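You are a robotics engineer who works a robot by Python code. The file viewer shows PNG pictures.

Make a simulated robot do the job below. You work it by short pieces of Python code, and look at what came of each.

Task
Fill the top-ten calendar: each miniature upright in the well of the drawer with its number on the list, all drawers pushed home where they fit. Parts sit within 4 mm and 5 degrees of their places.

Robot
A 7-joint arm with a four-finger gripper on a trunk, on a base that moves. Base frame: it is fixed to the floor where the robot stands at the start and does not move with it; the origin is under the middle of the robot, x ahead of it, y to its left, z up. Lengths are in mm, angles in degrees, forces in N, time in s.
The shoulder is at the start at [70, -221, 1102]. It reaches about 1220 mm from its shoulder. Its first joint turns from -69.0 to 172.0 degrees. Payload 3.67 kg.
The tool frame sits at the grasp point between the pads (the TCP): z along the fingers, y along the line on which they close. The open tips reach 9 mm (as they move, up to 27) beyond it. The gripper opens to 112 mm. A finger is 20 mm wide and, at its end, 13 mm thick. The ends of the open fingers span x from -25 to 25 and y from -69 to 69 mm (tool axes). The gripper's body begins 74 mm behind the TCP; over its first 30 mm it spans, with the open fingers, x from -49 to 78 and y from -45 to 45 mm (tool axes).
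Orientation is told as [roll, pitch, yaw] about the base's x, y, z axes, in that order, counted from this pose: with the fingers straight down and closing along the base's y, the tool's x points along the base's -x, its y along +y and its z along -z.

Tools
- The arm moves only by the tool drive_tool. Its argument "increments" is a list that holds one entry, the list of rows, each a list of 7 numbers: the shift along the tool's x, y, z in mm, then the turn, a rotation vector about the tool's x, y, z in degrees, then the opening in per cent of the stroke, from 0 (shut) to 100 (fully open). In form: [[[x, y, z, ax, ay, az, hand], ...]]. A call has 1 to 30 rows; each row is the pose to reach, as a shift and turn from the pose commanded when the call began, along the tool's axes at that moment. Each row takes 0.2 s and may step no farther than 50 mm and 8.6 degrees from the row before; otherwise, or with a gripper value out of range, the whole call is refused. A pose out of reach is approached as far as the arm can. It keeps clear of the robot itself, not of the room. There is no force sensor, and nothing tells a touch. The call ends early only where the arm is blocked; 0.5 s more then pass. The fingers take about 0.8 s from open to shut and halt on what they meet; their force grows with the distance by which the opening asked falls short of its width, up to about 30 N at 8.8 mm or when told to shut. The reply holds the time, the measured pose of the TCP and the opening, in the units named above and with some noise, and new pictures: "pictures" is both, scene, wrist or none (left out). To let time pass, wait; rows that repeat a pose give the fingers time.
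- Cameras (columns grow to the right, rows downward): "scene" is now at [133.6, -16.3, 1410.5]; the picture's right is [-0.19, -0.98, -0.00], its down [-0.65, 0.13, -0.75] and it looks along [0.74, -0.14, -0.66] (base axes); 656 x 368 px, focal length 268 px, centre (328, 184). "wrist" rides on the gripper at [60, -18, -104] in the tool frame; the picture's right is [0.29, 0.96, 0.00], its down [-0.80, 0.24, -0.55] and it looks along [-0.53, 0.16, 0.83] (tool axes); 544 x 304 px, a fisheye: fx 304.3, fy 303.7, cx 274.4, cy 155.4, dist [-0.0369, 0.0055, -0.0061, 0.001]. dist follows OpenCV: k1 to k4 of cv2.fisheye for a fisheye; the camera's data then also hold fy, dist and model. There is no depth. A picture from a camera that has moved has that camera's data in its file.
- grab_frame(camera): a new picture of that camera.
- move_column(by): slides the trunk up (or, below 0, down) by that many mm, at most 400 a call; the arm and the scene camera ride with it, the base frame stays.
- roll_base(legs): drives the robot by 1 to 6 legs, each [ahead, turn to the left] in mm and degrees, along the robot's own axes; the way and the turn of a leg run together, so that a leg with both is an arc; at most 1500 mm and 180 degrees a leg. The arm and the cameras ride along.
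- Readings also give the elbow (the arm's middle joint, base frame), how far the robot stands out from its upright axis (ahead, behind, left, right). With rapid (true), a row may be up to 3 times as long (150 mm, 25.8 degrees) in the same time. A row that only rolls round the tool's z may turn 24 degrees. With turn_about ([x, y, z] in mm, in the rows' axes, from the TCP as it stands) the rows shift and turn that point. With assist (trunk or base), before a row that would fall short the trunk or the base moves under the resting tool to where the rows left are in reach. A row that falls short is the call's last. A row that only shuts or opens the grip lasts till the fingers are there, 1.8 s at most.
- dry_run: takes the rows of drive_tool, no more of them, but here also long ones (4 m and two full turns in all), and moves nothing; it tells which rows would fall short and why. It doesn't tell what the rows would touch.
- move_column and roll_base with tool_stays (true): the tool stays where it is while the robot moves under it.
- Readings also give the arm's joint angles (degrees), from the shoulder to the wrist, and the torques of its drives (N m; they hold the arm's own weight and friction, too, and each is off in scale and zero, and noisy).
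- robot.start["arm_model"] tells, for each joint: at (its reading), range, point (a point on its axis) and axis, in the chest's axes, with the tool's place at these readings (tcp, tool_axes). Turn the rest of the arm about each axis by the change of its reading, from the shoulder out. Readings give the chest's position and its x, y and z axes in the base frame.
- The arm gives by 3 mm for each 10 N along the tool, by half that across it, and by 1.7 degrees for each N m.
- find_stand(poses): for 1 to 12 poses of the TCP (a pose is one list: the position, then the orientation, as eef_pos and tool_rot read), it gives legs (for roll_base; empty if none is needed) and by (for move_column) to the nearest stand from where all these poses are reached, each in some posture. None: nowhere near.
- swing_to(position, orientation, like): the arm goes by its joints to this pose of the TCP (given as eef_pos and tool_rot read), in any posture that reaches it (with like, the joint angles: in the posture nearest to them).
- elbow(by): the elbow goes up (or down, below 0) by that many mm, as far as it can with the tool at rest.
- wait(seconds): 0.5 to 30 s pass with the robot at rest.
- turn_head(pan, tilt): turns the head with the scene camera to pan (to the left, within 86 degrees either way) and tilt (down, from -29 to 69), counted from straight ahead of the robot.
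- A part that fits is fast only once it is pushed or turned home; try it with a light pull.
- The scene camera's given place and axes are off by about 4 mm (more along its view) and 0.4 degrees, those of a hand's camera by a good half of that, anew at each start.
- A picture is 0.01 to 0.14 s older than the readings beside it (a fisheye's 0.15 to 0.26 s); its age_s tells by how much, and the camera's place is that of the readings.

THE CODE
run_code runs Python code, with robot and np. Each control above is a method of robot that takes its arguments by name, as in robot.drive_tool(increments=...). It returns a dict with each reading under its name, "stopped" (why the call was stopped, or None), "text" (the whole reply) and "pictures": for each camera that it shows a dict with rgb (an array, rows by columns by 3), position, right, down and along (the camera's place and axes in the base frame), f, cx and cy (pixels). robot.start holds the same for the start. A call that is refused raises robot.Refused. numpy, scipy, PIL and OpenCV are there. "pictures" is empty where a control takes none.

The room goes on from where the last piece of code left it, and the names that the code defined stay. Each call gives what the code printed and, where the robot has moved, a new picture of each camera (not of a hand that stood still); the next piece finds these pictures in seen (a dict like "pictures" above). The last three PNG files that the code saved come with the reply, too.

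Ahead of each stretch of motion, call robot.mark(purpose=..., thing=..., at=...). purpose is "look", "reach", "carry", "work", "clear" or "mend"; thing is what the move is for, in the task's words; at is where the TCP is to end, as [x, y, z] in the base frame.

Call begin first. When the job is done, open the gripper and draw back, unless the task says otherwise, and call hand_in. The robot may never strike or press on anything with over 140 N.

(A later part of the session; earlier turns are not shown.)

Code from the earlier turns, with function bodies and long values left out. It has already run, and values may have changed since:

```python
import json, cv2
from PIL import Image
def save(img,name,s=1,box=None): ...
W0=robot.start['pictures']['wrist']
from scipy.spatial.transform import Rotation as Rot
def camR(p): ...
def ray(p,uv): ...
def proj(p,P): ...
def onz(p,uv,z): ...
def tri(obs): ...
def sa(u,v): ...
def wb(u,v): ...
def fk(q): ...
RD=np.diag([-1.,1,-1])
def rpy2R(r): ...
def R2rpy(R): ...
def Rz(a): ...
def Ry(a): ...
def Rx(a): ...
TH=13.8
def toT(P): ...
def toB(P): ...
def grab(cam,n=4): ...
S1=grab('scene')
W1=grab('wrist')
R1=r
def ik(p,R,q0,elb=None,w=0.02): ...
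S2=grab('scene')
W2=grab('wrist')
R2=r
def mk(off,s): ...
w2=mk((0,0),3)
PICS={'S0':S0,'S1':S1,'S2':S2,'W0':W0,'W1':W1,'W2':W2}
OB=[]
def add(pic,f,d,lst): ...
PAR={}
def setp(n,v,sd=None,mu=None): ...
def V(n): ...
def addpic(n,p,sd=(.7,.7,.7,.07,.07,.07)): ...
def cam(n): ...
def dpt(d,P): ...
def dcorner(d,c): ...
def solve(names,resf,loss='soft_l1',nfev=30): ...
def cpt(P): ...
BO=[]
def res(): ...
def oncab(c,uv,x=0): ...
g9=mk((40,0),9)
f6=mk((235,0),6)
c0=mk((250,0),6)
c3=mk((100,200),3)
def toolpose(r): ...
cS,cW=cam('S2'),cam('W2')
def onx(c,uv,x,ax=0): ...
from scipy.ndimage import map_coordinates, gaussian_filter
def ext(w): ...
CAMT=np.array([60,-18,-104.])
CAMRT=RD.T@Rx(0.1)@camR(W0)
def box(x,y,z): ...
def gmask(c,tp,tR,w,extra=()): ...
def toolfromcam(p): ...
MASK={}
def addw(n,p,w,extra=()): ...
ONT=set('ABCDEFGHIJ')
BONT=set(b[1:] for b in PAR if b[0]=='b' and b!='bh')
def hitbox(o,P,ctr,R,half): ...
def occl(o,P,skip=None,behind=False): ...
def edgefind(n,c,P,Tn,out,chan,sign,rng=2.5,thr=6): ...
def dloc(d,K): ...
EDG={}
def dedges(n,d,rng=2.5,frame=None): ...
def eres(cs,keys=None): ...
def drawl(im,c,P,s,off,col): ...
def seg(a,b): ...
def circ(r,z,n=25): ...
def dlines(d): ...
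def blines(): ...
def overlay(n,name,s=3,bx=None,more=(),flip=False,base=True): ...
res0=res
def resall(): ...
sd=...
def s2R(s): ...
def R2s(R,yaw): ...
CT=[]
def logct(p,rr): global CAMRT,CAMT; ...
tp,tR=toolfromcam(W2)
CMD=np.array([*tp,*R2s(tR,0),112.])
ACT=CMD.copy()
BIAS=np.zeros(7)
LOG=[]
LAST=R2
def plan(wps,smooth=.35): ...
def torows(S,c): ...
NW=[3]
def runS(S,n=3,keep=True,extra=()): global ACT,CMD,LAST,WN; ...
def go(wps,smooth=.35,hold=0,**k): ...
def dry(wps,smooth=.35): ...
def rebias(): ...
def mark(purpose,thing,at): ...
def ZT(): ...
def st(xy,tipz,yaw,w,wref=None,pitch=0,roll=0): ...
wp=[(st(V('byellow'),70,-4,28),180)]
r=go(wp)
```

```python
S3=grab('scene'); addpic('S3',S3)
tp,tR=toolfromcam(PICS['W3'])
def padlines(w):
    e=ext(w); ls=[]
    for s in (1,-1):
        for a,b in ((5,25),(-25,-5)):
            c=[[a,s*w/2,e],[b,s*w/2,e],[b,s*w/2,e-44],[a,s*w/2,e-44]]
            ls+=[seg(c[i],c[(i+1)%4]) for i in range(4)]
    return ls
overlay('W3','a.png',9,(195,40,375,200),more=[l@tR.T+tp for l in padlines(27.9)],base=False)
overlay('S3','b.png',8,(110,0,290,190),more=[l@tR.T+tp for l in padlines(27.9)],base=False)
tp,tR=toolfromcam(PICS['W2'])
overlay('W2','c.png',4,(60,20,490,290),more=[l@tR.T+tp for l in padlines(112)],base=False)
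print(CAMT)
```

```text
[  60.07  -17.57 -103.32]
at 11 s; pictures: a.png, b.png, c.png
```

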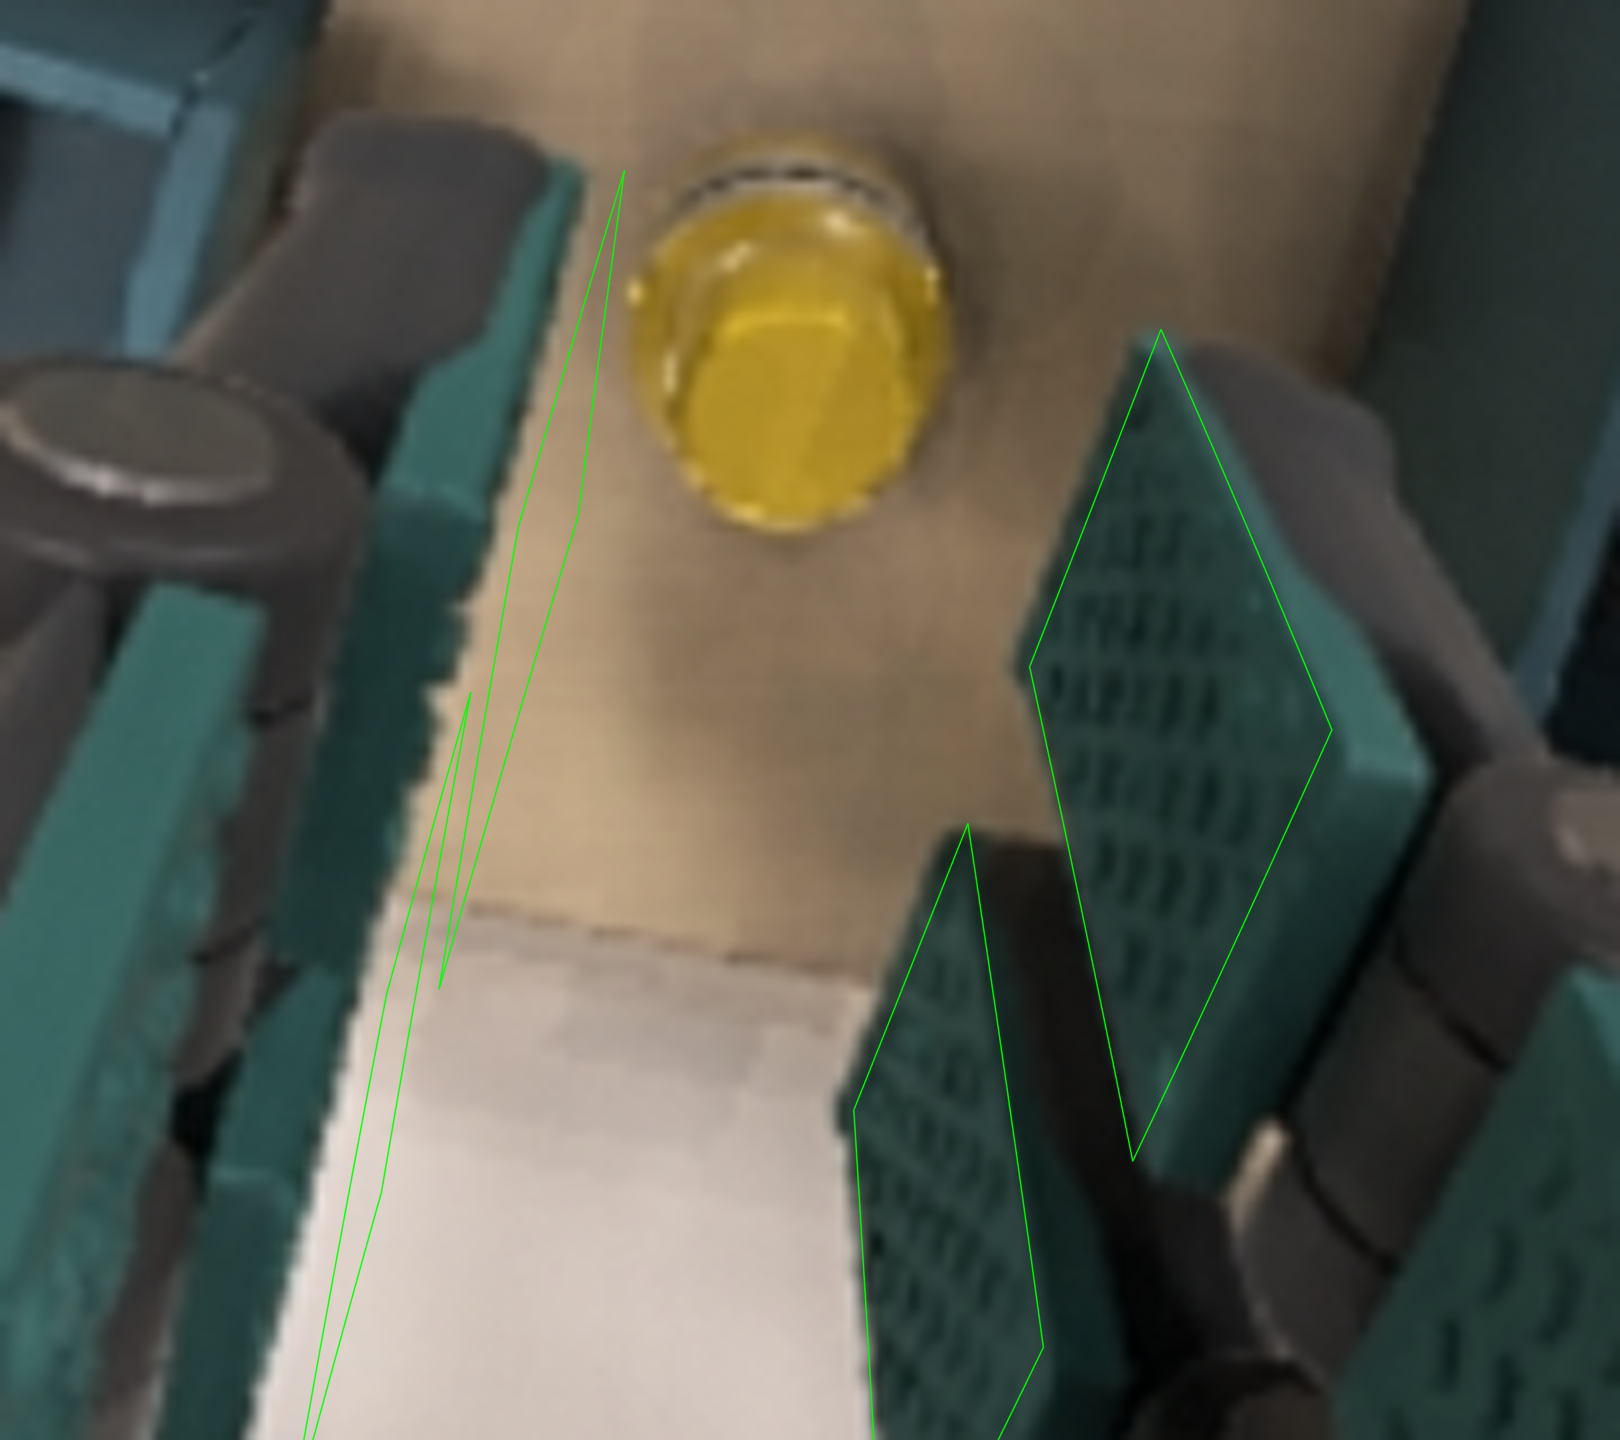

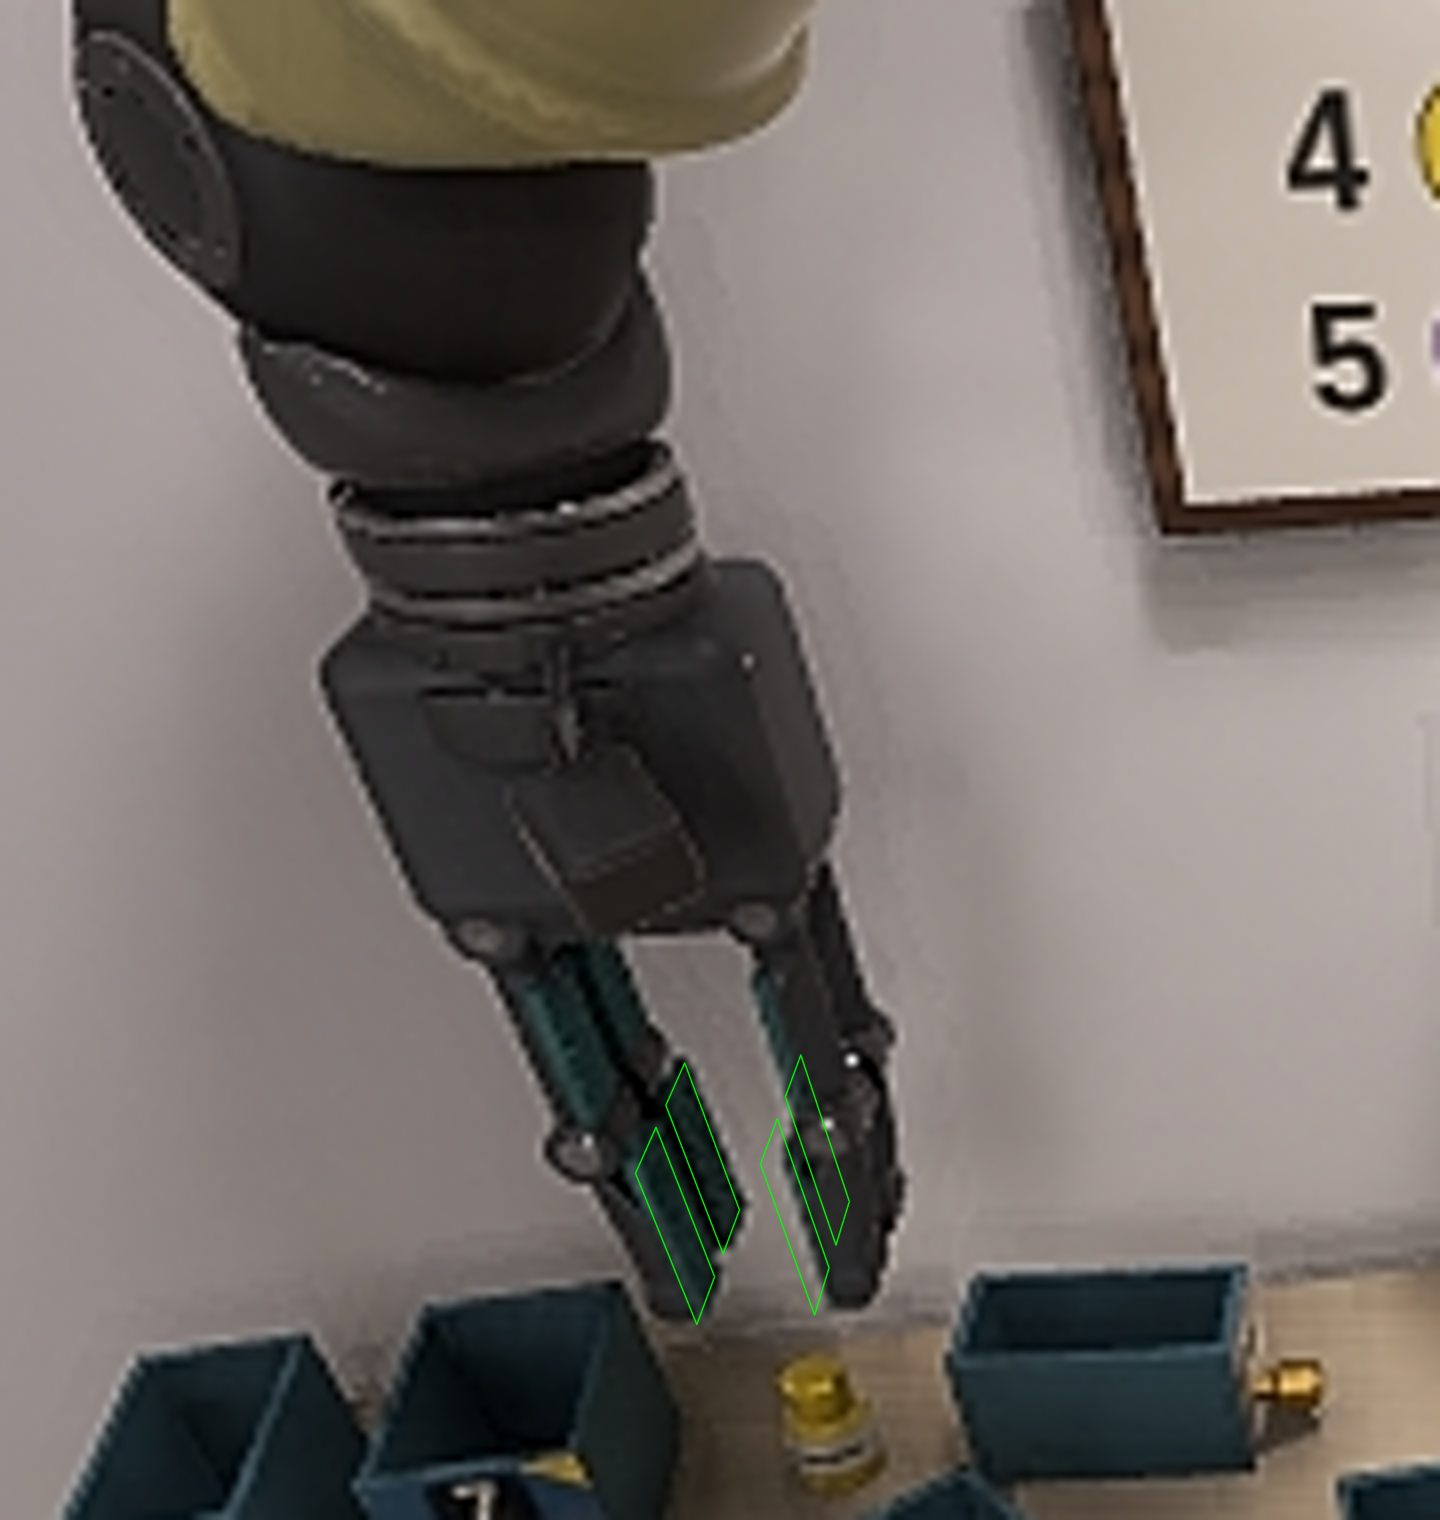

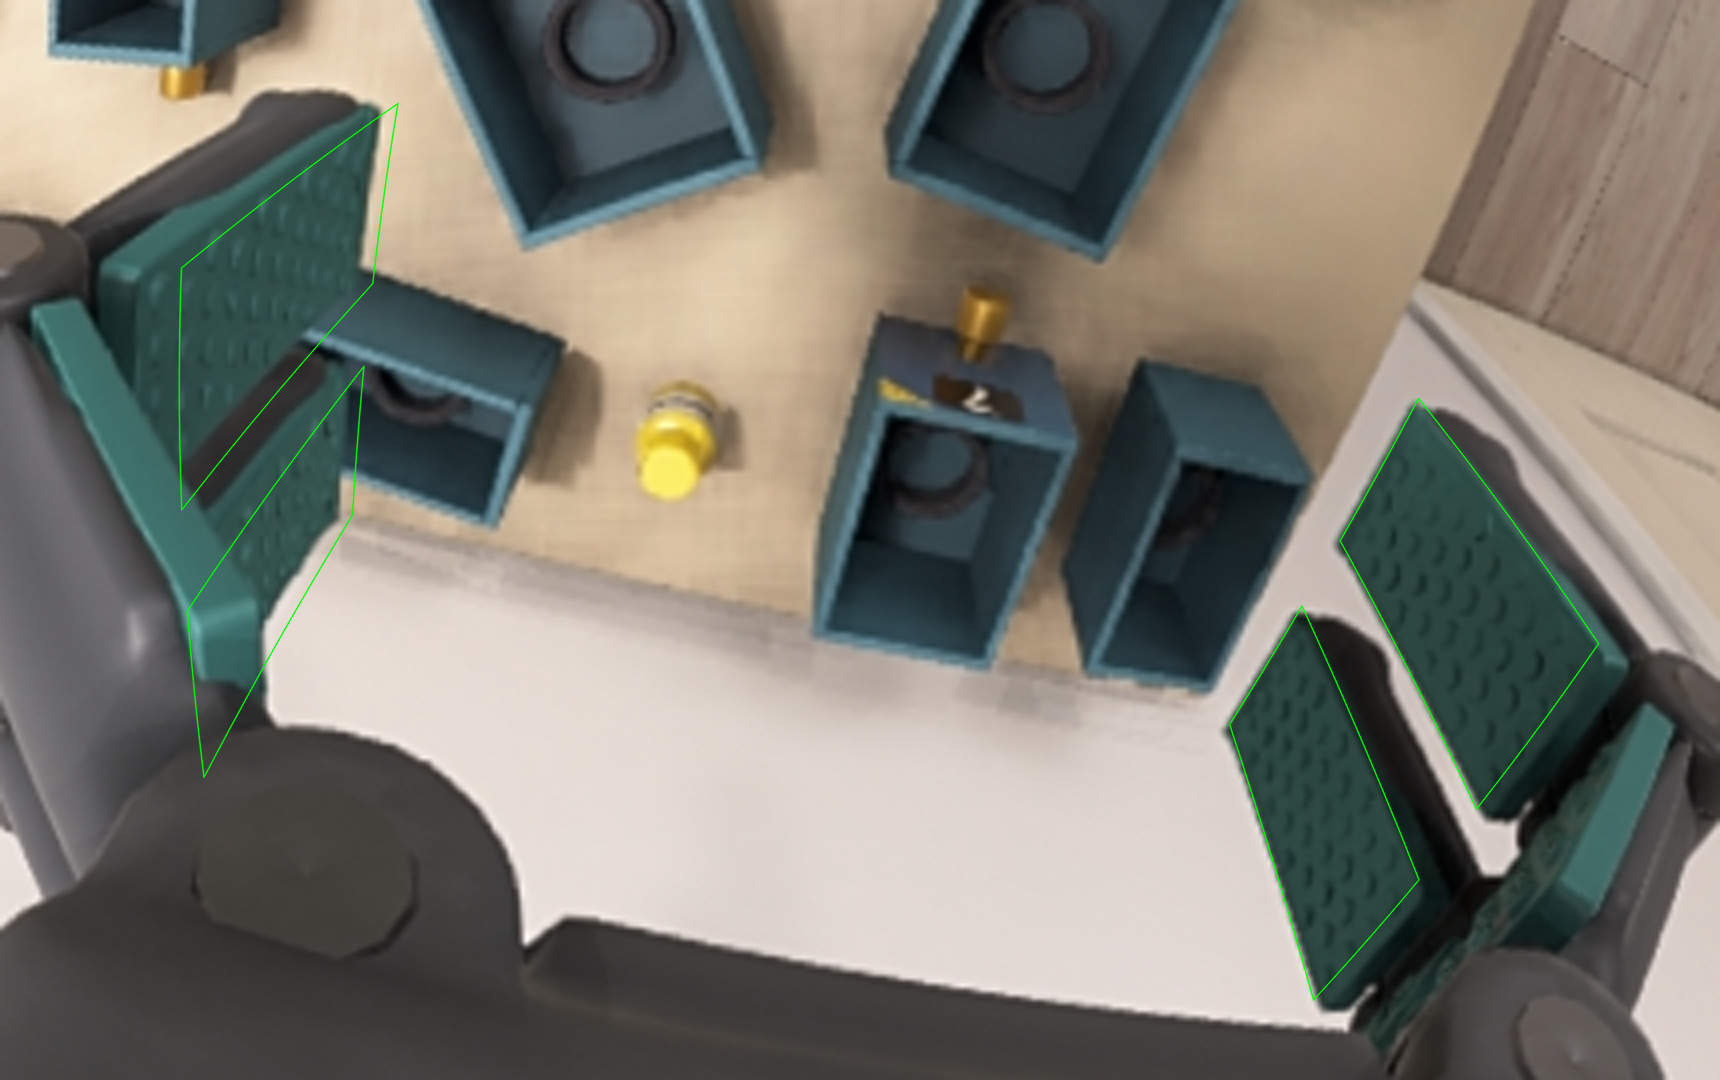

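```python
p9=mk((195,40),9); p4=mk((60,20),4)
FO=[('W3',27.9,x,s,p9(*uv)) for x,s,uv in [(25,1,(1142,335)),(5,1,(1010,665)),(-5,1,(948,830)),(-25,1,(836,1110)),(25,-1,(587,172)),(-5,-1,(428,690))]]
FO+=[('W2',112,x,s,p4(*uv)) for x,s,uv in [(25,1,(1416,405)),(5,1,(1337,543)),(-5,1,(1297,611)),(-25,1,(1225,728)),(25,-1,(380,108)),(-25,-1,(338,520))]]
setp('camt',CAMT,.5); setp('pad',[0,0,.3],[1,.5,.4])
def logct(p,rr):
    global CAMRT
    R=rpy2R(rr['tool_rot']); CT.append(((p['position']-rr['eef_pos'])@R,R.T@camR(p)))
    PAR['camt'][1]=(np.sum([c[0] for c in CT],0)+3*np.array([60,-18,-104.]))/(len(CT)+3); PAR['camt'][2][:]=max(.25,1/np.sqrt(len(CT)))
    CAMRT=Rot.from_matrix([c[1] for c in CT]).mean().as_matrix()
def toolfromcam(p):
    if '_R' not in p: p['_R']=Rz(-TH)@camR(p); p['_o']=toT(p['position'])
    R=p['_R']@CAMRT.T; return p['_o']-R@V('camt'),R
def camtool(n='W2'):
    "corrected wrist camera in the tool frame"
    m=V('mW'); R=CAMRT@Rot.from_rotvec(np.radians(m[3:])).as_matrix(); q={k:v for k,v in PICS[n].items() if k[0]!='_'}
    q.update(position=V('camt')+CAMRT@m[:3],right=R[:,0],down=R[:,1],along=R[:,2]); return q
def fres():
    c=camtool(); g,e,k=V('pad')
    return [(proj(c,[x-k*np.sign(x-15*np.sign(x)),s*(w/2+g),ext(w)+e])-uv)/.5 for n,w,x,s,uv in FO]
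setp('bs',[11,19,7.7],[.7,2,.7])
def bring(k):
    rb,zb,rc=V('bs'); h=V('bh')[0]
    return np.array([[rb-.2,.5],[rb,zb],[rc,h-8],[rc,h-.5]])[k]
def bloc(K):
    rz=bring(K[:,0].astype(int)); return np.stack([rz[:,0]*np.cos(K[:,1]),rz[:,0]*np.sin(K[:,1]),rz[:,1]],1)
BED={}
def bedges(n,b,rng=2.5,frame=None,rings=(0,1,3)):
    c=cam(n); org,R=(np.array([*V('b'+b),ZT()]),np.eye(3)) if frame is None else frame
    a=np.linspace(0,2*np.pi,36,endpoint=False); Ks=[np.stack([k+0*a,a],1) for k in range(4)]; U=[proj(c,bloc(K)@R.T+org) for K in Ks]
    if not (0<U[3][0,0]<c['rgb'].shape[1] and 0<U[3][0,1]<c['rgb'].shape[0]): return 0
    H=[cv2.convexHull(np.vstack(U[i:i+2]).astype(np.float32)) for i in (0,2)]; out=[]
    for k in rings:
        own,oth=H[k//2],H[1-k//2]
        keep=np.array([cv2.pointPolygonTest(own,tuple(map(float,u)),True)<.05 and cv2.pointPolygonTest(oth,tuple(map(float,u)),True)<-.7 for u in U[k]])
        if not keep.any(): continue
        K=Ks[k][keep]; P=bloc(K)@R.T+org; O=np.stack([np.cos(K[:,1]),np.sin(K[:,1]),0*K[:,1]],1); Tn=np.cross([0,0,1],O)
        ch=np.eye(3)-(.25 if b not in('black','white') else 0)
        ok,uv,nn=edgefind(n,c,P,Tn@R.T,O@R.T,ch,0,rng,4); ok&=~occl(c['position'],P,b,frame is None); out.append((K[ok],uv[ok],nn[ok]))
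    K,uv,nn=[np.concatenate(x) for x in zip(*out)]
    if len(K)>=8: BED[(n,b)]=(K,uv,nn)
    else: BED.pop((n,b),None)
    return len(K)
def bres(cs,keys=None):
    return [((proj(cs[n],bloc(K)+[*V('b'+b),ZT()])-uv)*nn).sum(1)/.7 for (n,b),(K,uv,nn) in BED.items() if keys is None or (n,b) in keys]
def resall():
    cs={n:cam(n) for n in PICS}
    return np.concatenate([res0()*.5]+eres(cs)+fres()+bres(cs))
sd=solve(list(PAR),resall,nfev=4)
for it in range(2):
    for n in ('W2','W3'): print(n,[dedges(n,d,3.) for d in sorted(ONT)],[bedges(n,b,3.5) for b in ('yellow','orange')])
    sd=solve(list(PAR),resall,nfev=6)
def show(*ns):
    for n in ns: print(n,V(n),sd.get(n))
show('mS','mW','camt','pad','zt','L','wall','bs','bh','byellow','dD','dB','dE','pW3','pW2','sE','sB')
print(np.array(fres())*.5)
def blines(): rb,zb,rc=V('bs'); return [circ(rc,V('bh')[0]-.5),circ(rb-.2,.5),circ(rb,zb)]
tp,tR=toolfromcam(PICS['W3'])
overlay('W3','a.png',5,(80,0,400,180),more=[l@tR.T+tp for l in padlines(27.9)])
```

```text
W2 [117, 101, 86, 87, 54, 54, 0, 0, 0, 0] [37, 48]
W3 [118, 21, 0, 0, 83, 0, 0, 0, 0, 0] [23, 0]
W2 [117, 101, 89, 87, 53, 54, 0, 0, 0, 0] [38, 48]
W3 [118, 43, 0, 0, 84, 0, 0, 0, 0, 0] [33, 0]
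mS [-5.4  -1.26  2.17 -0.23 -0.2  -0.24] [1.06 1.18 1.03 0.09 0.08 0.07]
mW [-0.4  -1.47  0.39 -0.26 -0.21 -0.08] [0.5  0.56 0.72 0.06 0.06 0.07]
camt [  60.17  -17.46 -103.27] [0.48 0.47 0.49]
pad [ 0.38 -0.05  0.22] [0.13 0.49 0.09]
zt [821.22] [0.91]
L [73.52] [0.12]
wall [2.89 3.81] [0.04 0.07]
bs [10.37 19.37  7.6 ] [0.15 0.96 0.22]
bh [32.07] [0.53]
byellow [779.99 -64.85] [0.68 0.57]
dD [ 675.1  -105.11  212.95] [0.61 0.56 0.16]
dB [770.5    4.85 181.61] [0.62 0.56 0.15]
dE [ 778.57 -141.31  -97.8 ] [0.65 0.6  0.14]
pW3 [-0.55 -0.18  0.24  0.01 -0.   -0.02] [0.3  0.3  0.33 0.04 0.04 0.03]
pW2 [ 0.51  0.47 -0.03 -0.08  0.03 -0.02] [0.27 0.28 0.25 0.04 0.04 0.03]
sE [39.62 41.45] [0.13 0.23]
sB [48.82 50.16] [0.13 0.23]
[[ 0.04 -0.29]
 [ 0.4  -0.03]
 [ 0.12 -0.05]
 [ 0.2   0.13]
 [-0.02 -0.31]
 [ 0.81  0.48]
 [-0.71 -0.27]
 [-0.21  0.25]
 [-0.2   0.42]
 [ 0.04  0.19]
 [-0.14  0.05]
 [-0.14 -0.73]]
at 11 s; pictures: a.png
```

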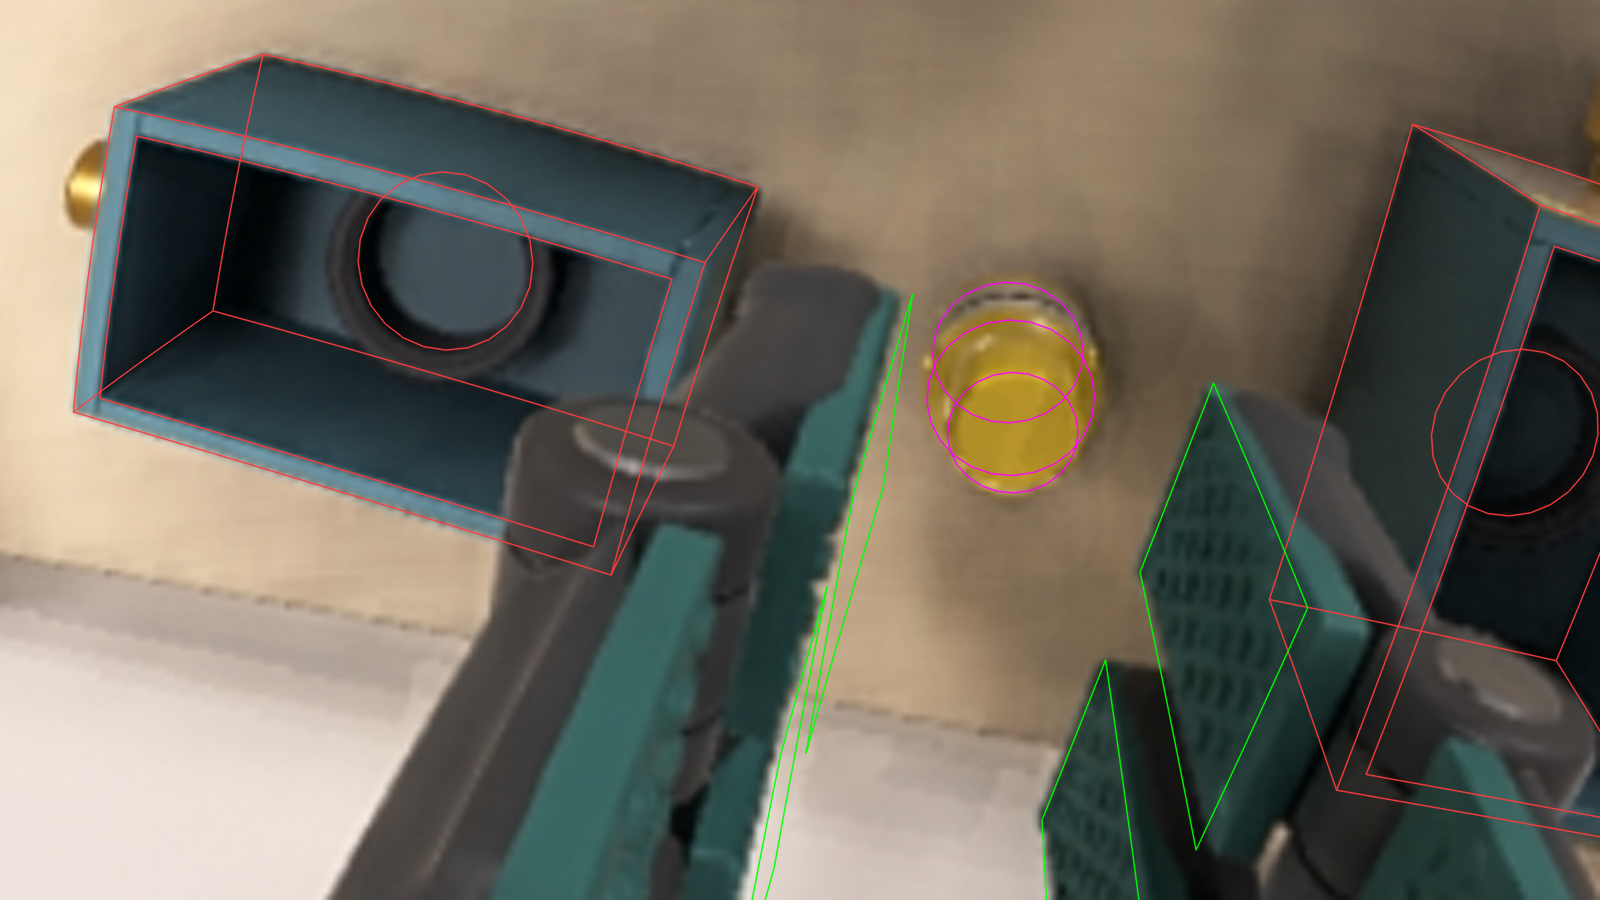

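```python
def toolof(n):
    c=cam(n); t=camtool(n); R=camR(c)@camR(t).T; return c['position']-R@t['position'],R
def rebias(n=None,rot=True):
    global ACT
    tp,tR=toolof(n or WN); ACT=np.array([*tp,*R2s(tR,CMD[3]),ACT[6]]); BIAS[:6]=(ACT-CMD)[:6]; print('bias',BIAS[:6])
rebias()
g=st(V('byellow'),25,-4,28,11)
go([(st(V('byellow'),45,-4,28,11),90),(g,60)],n=1)
g[6]=3; go([(g,50)],hold=2)
overlay(WN,'a.png',5,(130,0,450,200))
```

```text
bias [ 1.51 -1.88 -0.64  0.13  0.11  0.  ]
W4 t 12.4 rows 5 act [779.37 -61.46 870.59  -3.78   0.15   0.05  27.9 ] act-cmd [ 0.89  1.51 -2.36  0.35  0.25  0.06 -0.1 ] 
  q [151.0, -4.5, 41.3, 101.5, -19.0, -54.9, 52.8] elbow [ 499. -369. 1342.] trunk 903.0
W5 t 14.7 rows 5 act [779.62 -61.31 870.54  -3.79   0.2    0.07   2.4 ] act-cmd [ 1.15  1.66 -2.4   0.33  0.3   0.08 -0.6 ] 
  q [151.0, -4.5, 41.3, 101.5, -18.9, -54.9, 52.8] elbow [ 499. -369. 1342.] trunk 902.8
at 15 s; pictures: scene, wrist, a.png
```

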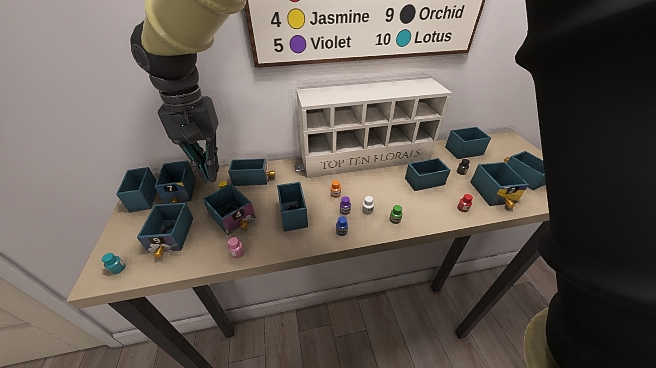

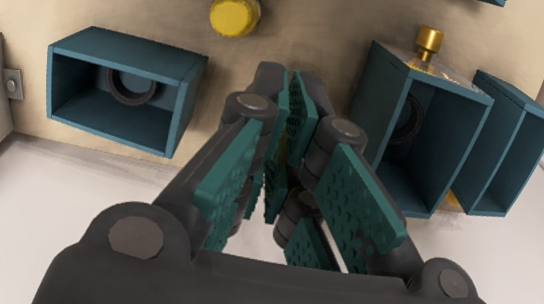

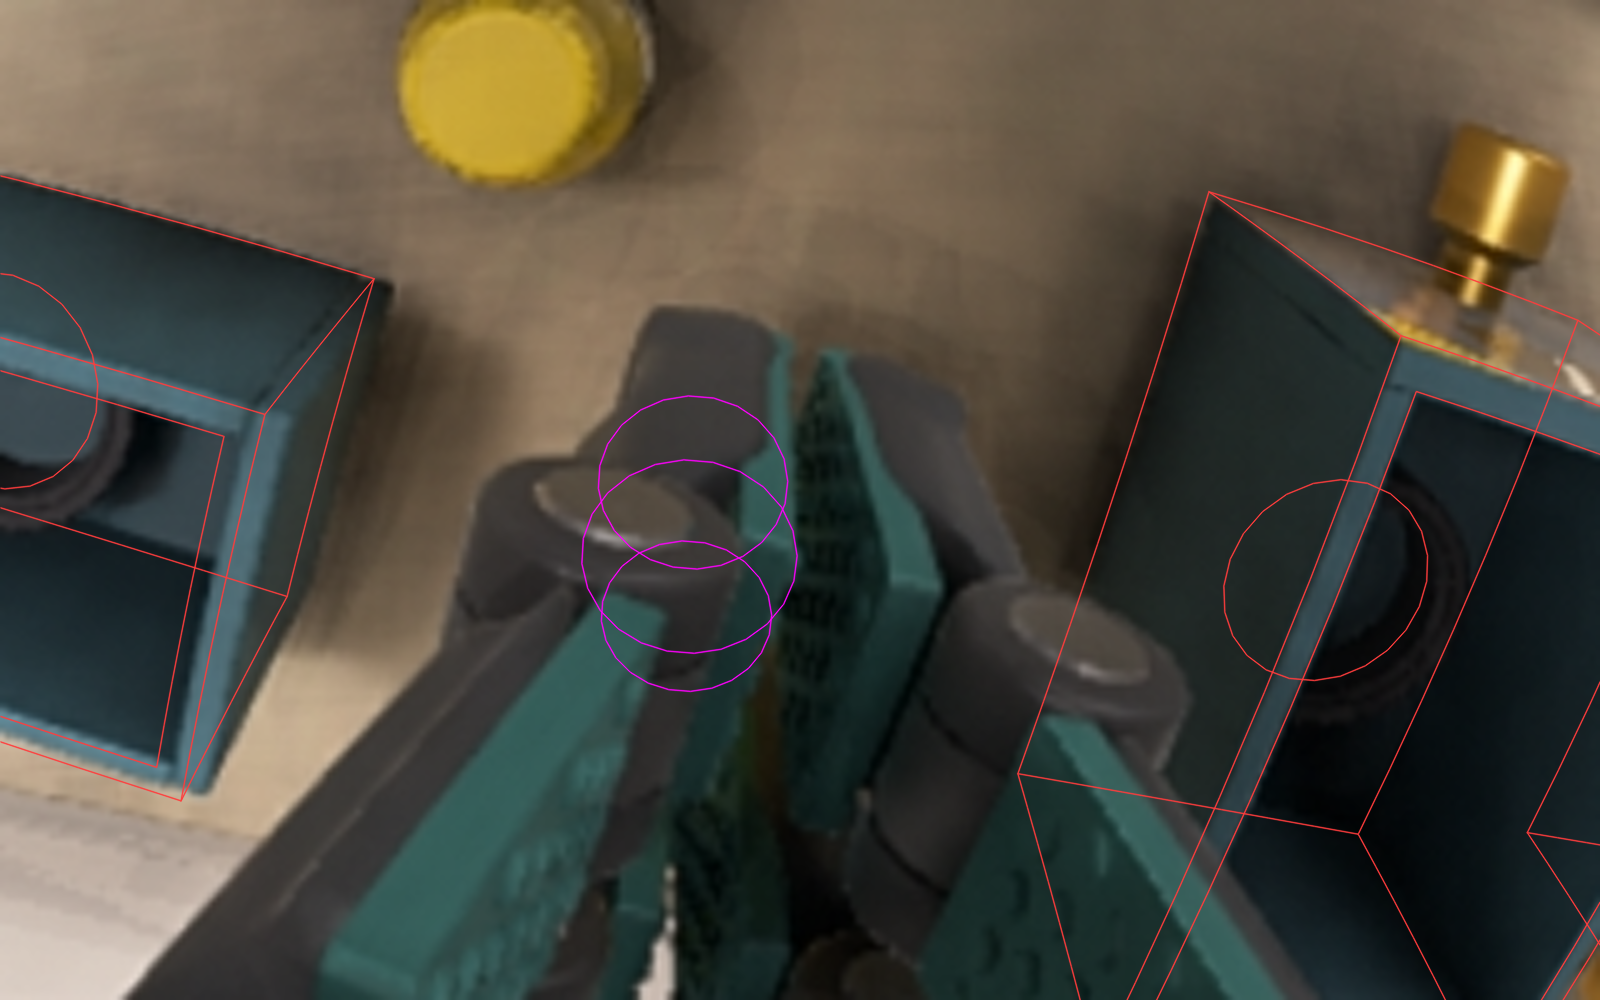

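```python
tp,tR=toolof('W4')
overlay('W4','a.png',8,(190,30,390,200),more=[l@tR.T+tp for l in padlines(27.9)])
save(PICS['W5']['rgb'],'b.png',3)
S4=grab('scene'); addpic('S4',S4); overlay('S4','c.png',10,(150,110,300,240))
print(LOG[-2][2]['text']); print(LOG[-1][2]['text'])
```

```text
t: 12.4
eef_pos: [771.3, 125.6, 871.0]
tool_rot: [0.0, 0.2, 10.0]
gripper_width: 27.9
joint angles: [151.0, -4.5, 41.3, 101.5, -19.0, -54.9, 52.8]
joint torques: [37.1, 9.3, 7.13, -14.07, 0.0, 0.04, -0.19]
elbow: [572.7, -239.7, 1342.1]
joints allow a turn about the tool's z of: [50.0, -260.0]
trunk travel left (down, up): [-350.0, 490.0]
robot x, y, heading: [200.9, -161.2, 12.6]
stands out: [685.0, 280.0, 300.0, 300.0]
chest position: [203.0, -158.4, 903.0]
chest axes: [[0.9761, 0.2172, -0.0002], [-0.2172, 0.9761, 0.0002], [0.0002, -0.0001, 1.0]]
head pan, tilt: [-11.0, 41.3]
t: 14.7
eef_pos: [771.5, 125.9, 871.0]
tool_rot: [0.0, 0.2, 10.0]
gripper_width: 2.4
joint angles: [151.0, -4.5, 41.3, 101.5, -18.9, -54.9, 52.8]
joint torques: [37.25, 9.52, 7.25, -14.13, -0.06, 0.05, -0.12]
elbow: [572.7, -239.7, 1342.1]
joints allow a turn about the tool's z of: [50.0, -260.0]
trunk travel left (down, up): [-350.0, 490.0]
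robot x, y, heading: [200.9, -161.2, 12.6]
stands out: [685.0, 280.0, 300.0, 300.0]
chest position: [203.0, -158.3, 902.8]
chest axes: [[0.9761, 0.2172, -0.0003], [-0.2172, 0.9761, 0.0], [0.0003, 0.0, 1.0]]
head pan, tilt: [-11.0, 41.3]
at 15 s; pictures: a.png, b.png, c.png
```

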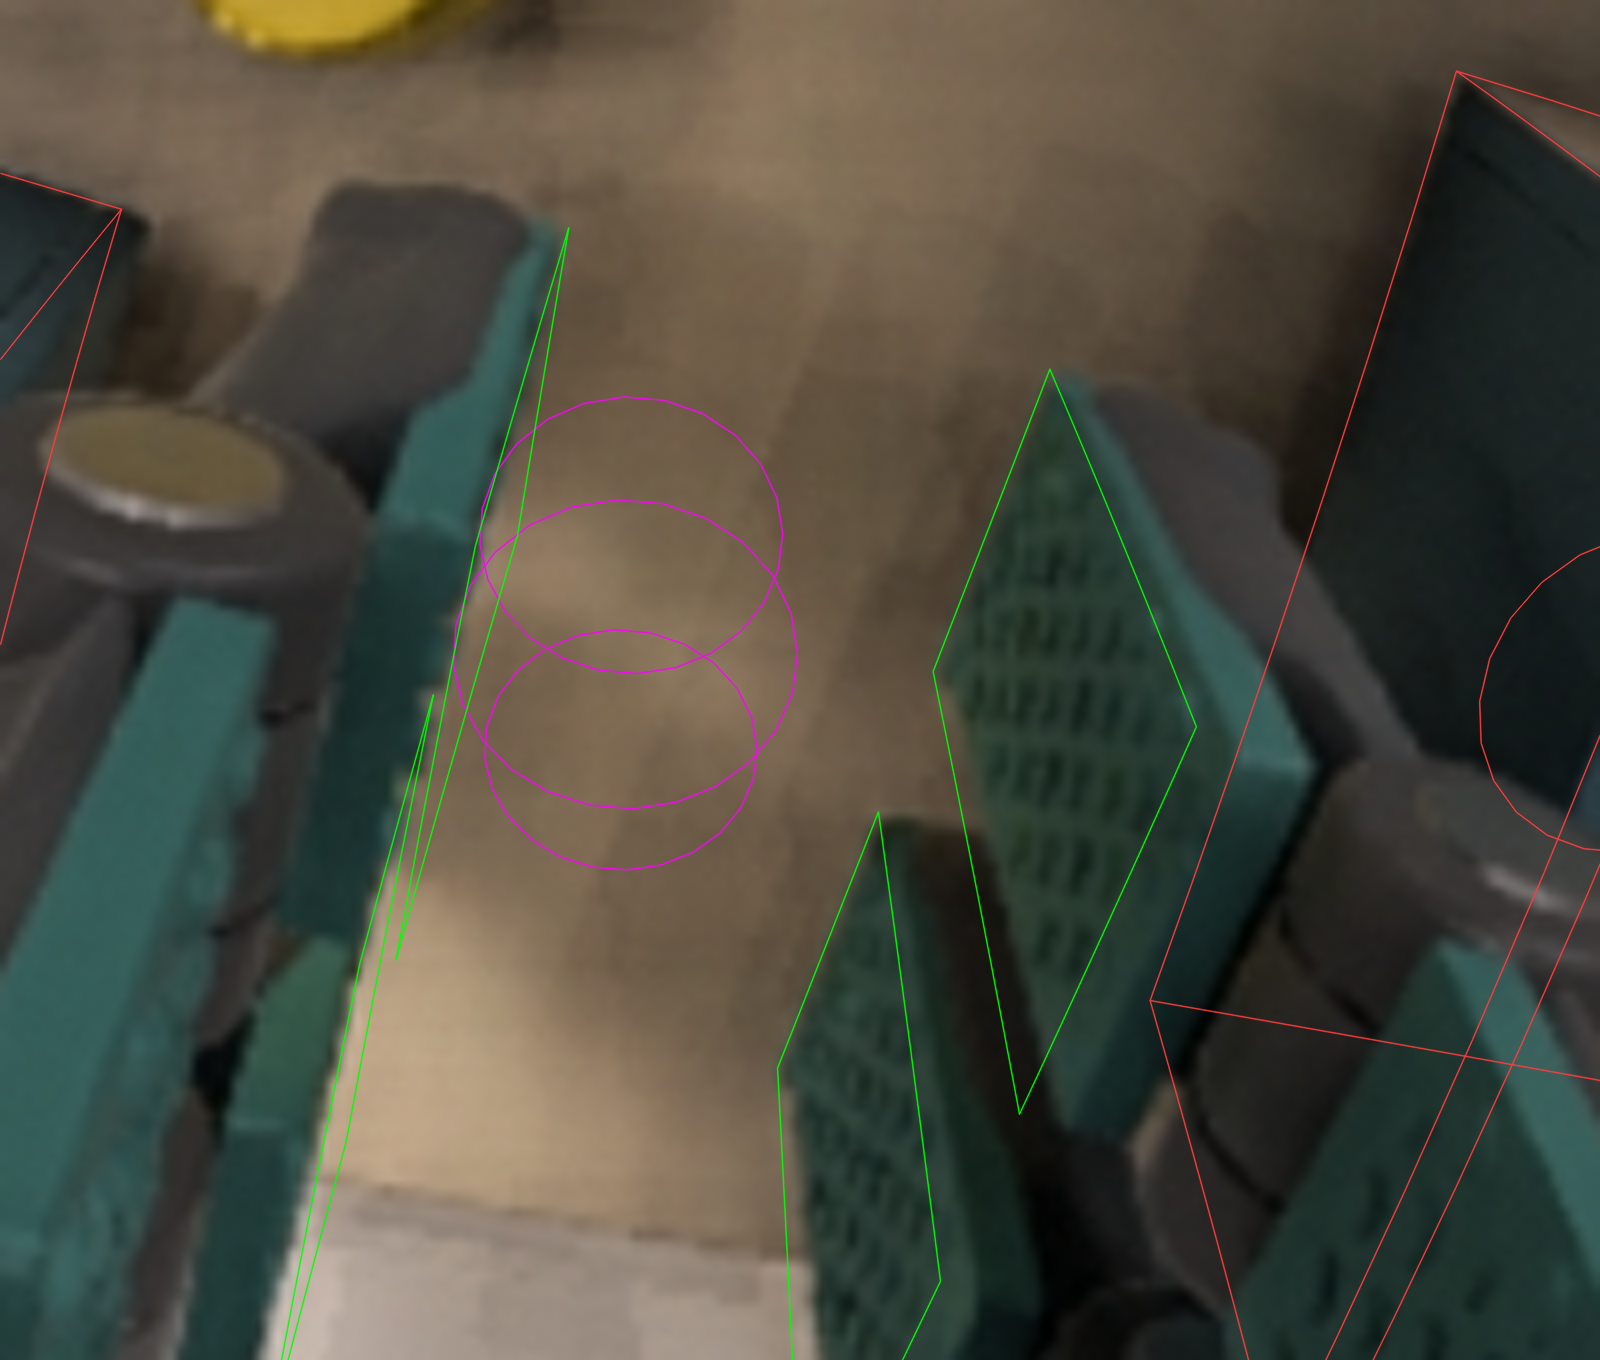

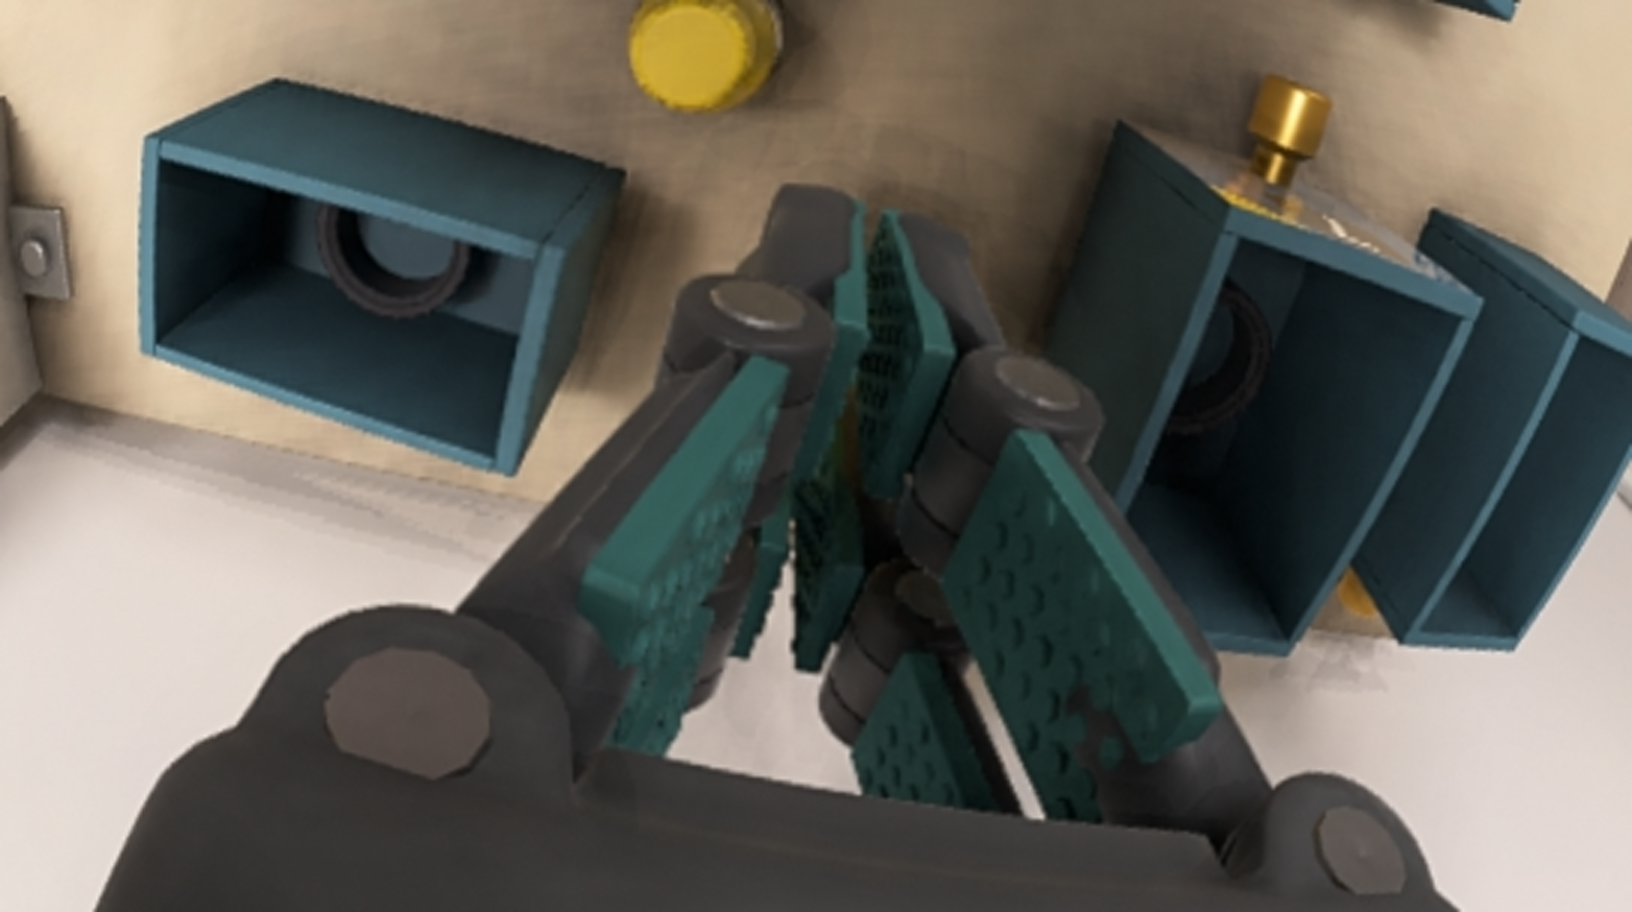

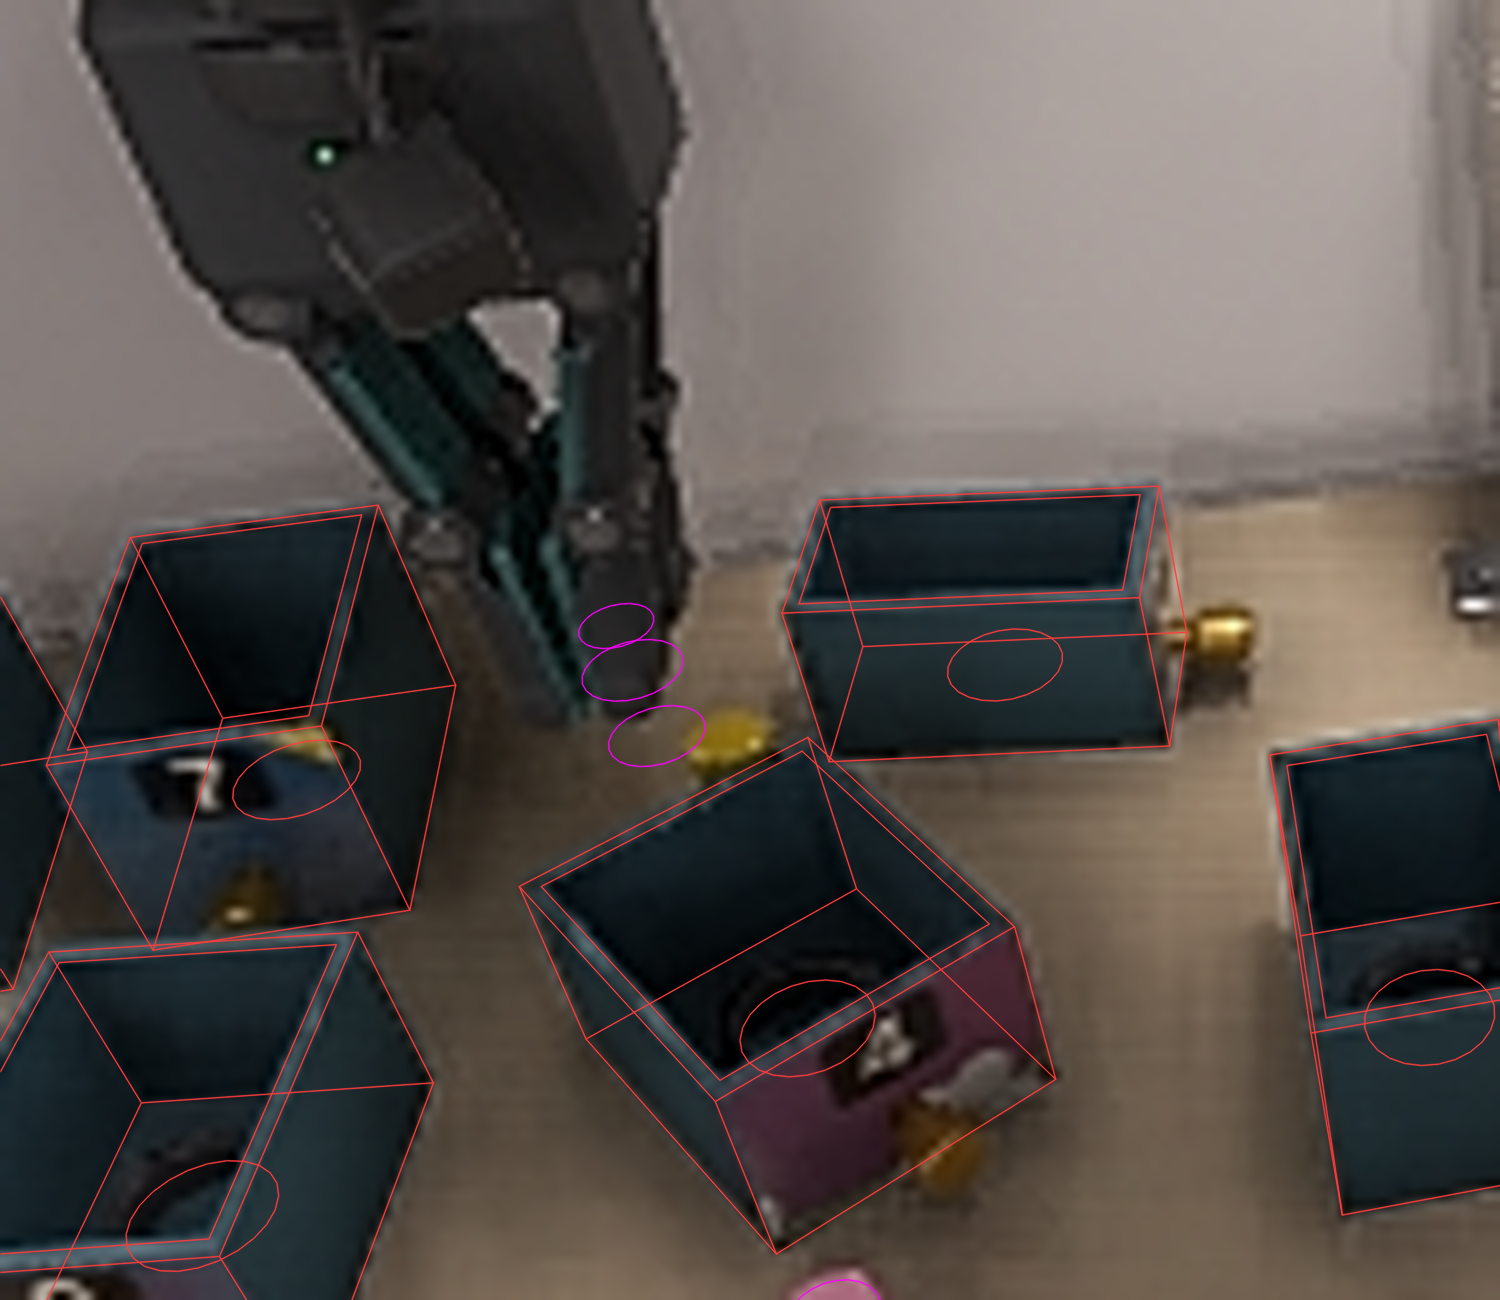

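```python
def forget(o):
    global OB,BO
    OB[:]=[x for x in OB if x[1]!=o]; BO[:]=[x for x in BO if x[1]!=o]
    for D in (EDG,BED):
        for k in [k for k in D if k[1]==o]: del D[k]
def local(n,ds=(),bs=(),free=(),rng=(4,2.5,2),pic=True):
    "fit picture n's pose and the named free parameters"
    ns=[n] if isinstance(n,str) else n
    for g in rng:
        cnt=[[dedges(m,d,g) for d in ds]+[bedges(m,b,g) for b in bs] for m in ns]
        keys={k for k in list(EDG)+list(BED) if k[0] in ns or 'd'+k[1] in free or 'b'+k[1] in free}; pn={k[0] for k in keys}
        def f():
            cs={m:cam(m) for m in pn}; return np.concatenate(eres(cs,keys)+bres(cs,keys))
        s=solve((['p'+m for m in ns] if pic else [])+list(free),f,nfev=8)
    print(cnt,'rms',np.std(f()).round(2),{k:V(k) for k in s}); return s
oldE=V('dE').copy(); oldy=V('byellow').copy()
# keep the old edges as a frozen ghost for calibration
def ghost(o,new):
    if o in 'ABCDEFGHIJ':
        PAR['d'+new]=[x.copy() for x in PAR['d'+o]]; PAR['s'+new]=PAR['s'+o]
    else: PAR['b'+new]=[x.copy() for x in PAR['b'+o]]
    OB[:]=[(x[0],new,*x[2:]) if x[1]==o else x for x in OB]; BO[:]=[(x[0],new,x[2]) if x[1]==o else x for x in BO]
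    for D in (EDG,BED):
        for k in [k for k in D if k[1]==o]: D[(k[0],new)]=D.pop(k)
ghost('E','E0'); ghost('yellow','yellow0')
PAR['byellow'][0]=onz(cam('W5'),w2(690,50),ZT()+32)[:2]; print(V('byellow'))
local('W5',ds='ABE',bs=['yellow'],free=['dE','byellow'],rng=(6,4,2.5))
print('E moved',V('dE')-oldE,'yellow',V('byellow')-oldy)
overlay('W5','a.png',3)
print(tri([(cam('W5'),w2(690,50)),(cam('S4'),mk((150,110),10)(728,735))]))
```

```text
[736.29 -89.16]
[[90, 38, 95, 20]] rms 0.84 {'pW5': array([-0.92,  0.22, -1.71, -0.05, -0.01,  0.07]), 'dE': array([ 778.59, -140.71,  -97.85]), 'byellow': array([736.83, -90.1 ])}
E moved [ 0.02  0.6  -0.05] yellow [-43.16 -25.25]
(array([736.23, -90.93, 854.22]), [array([-1.9,  0.5]), array([-0.3,  0.2])])
at 15 s; pictures: a.png
```

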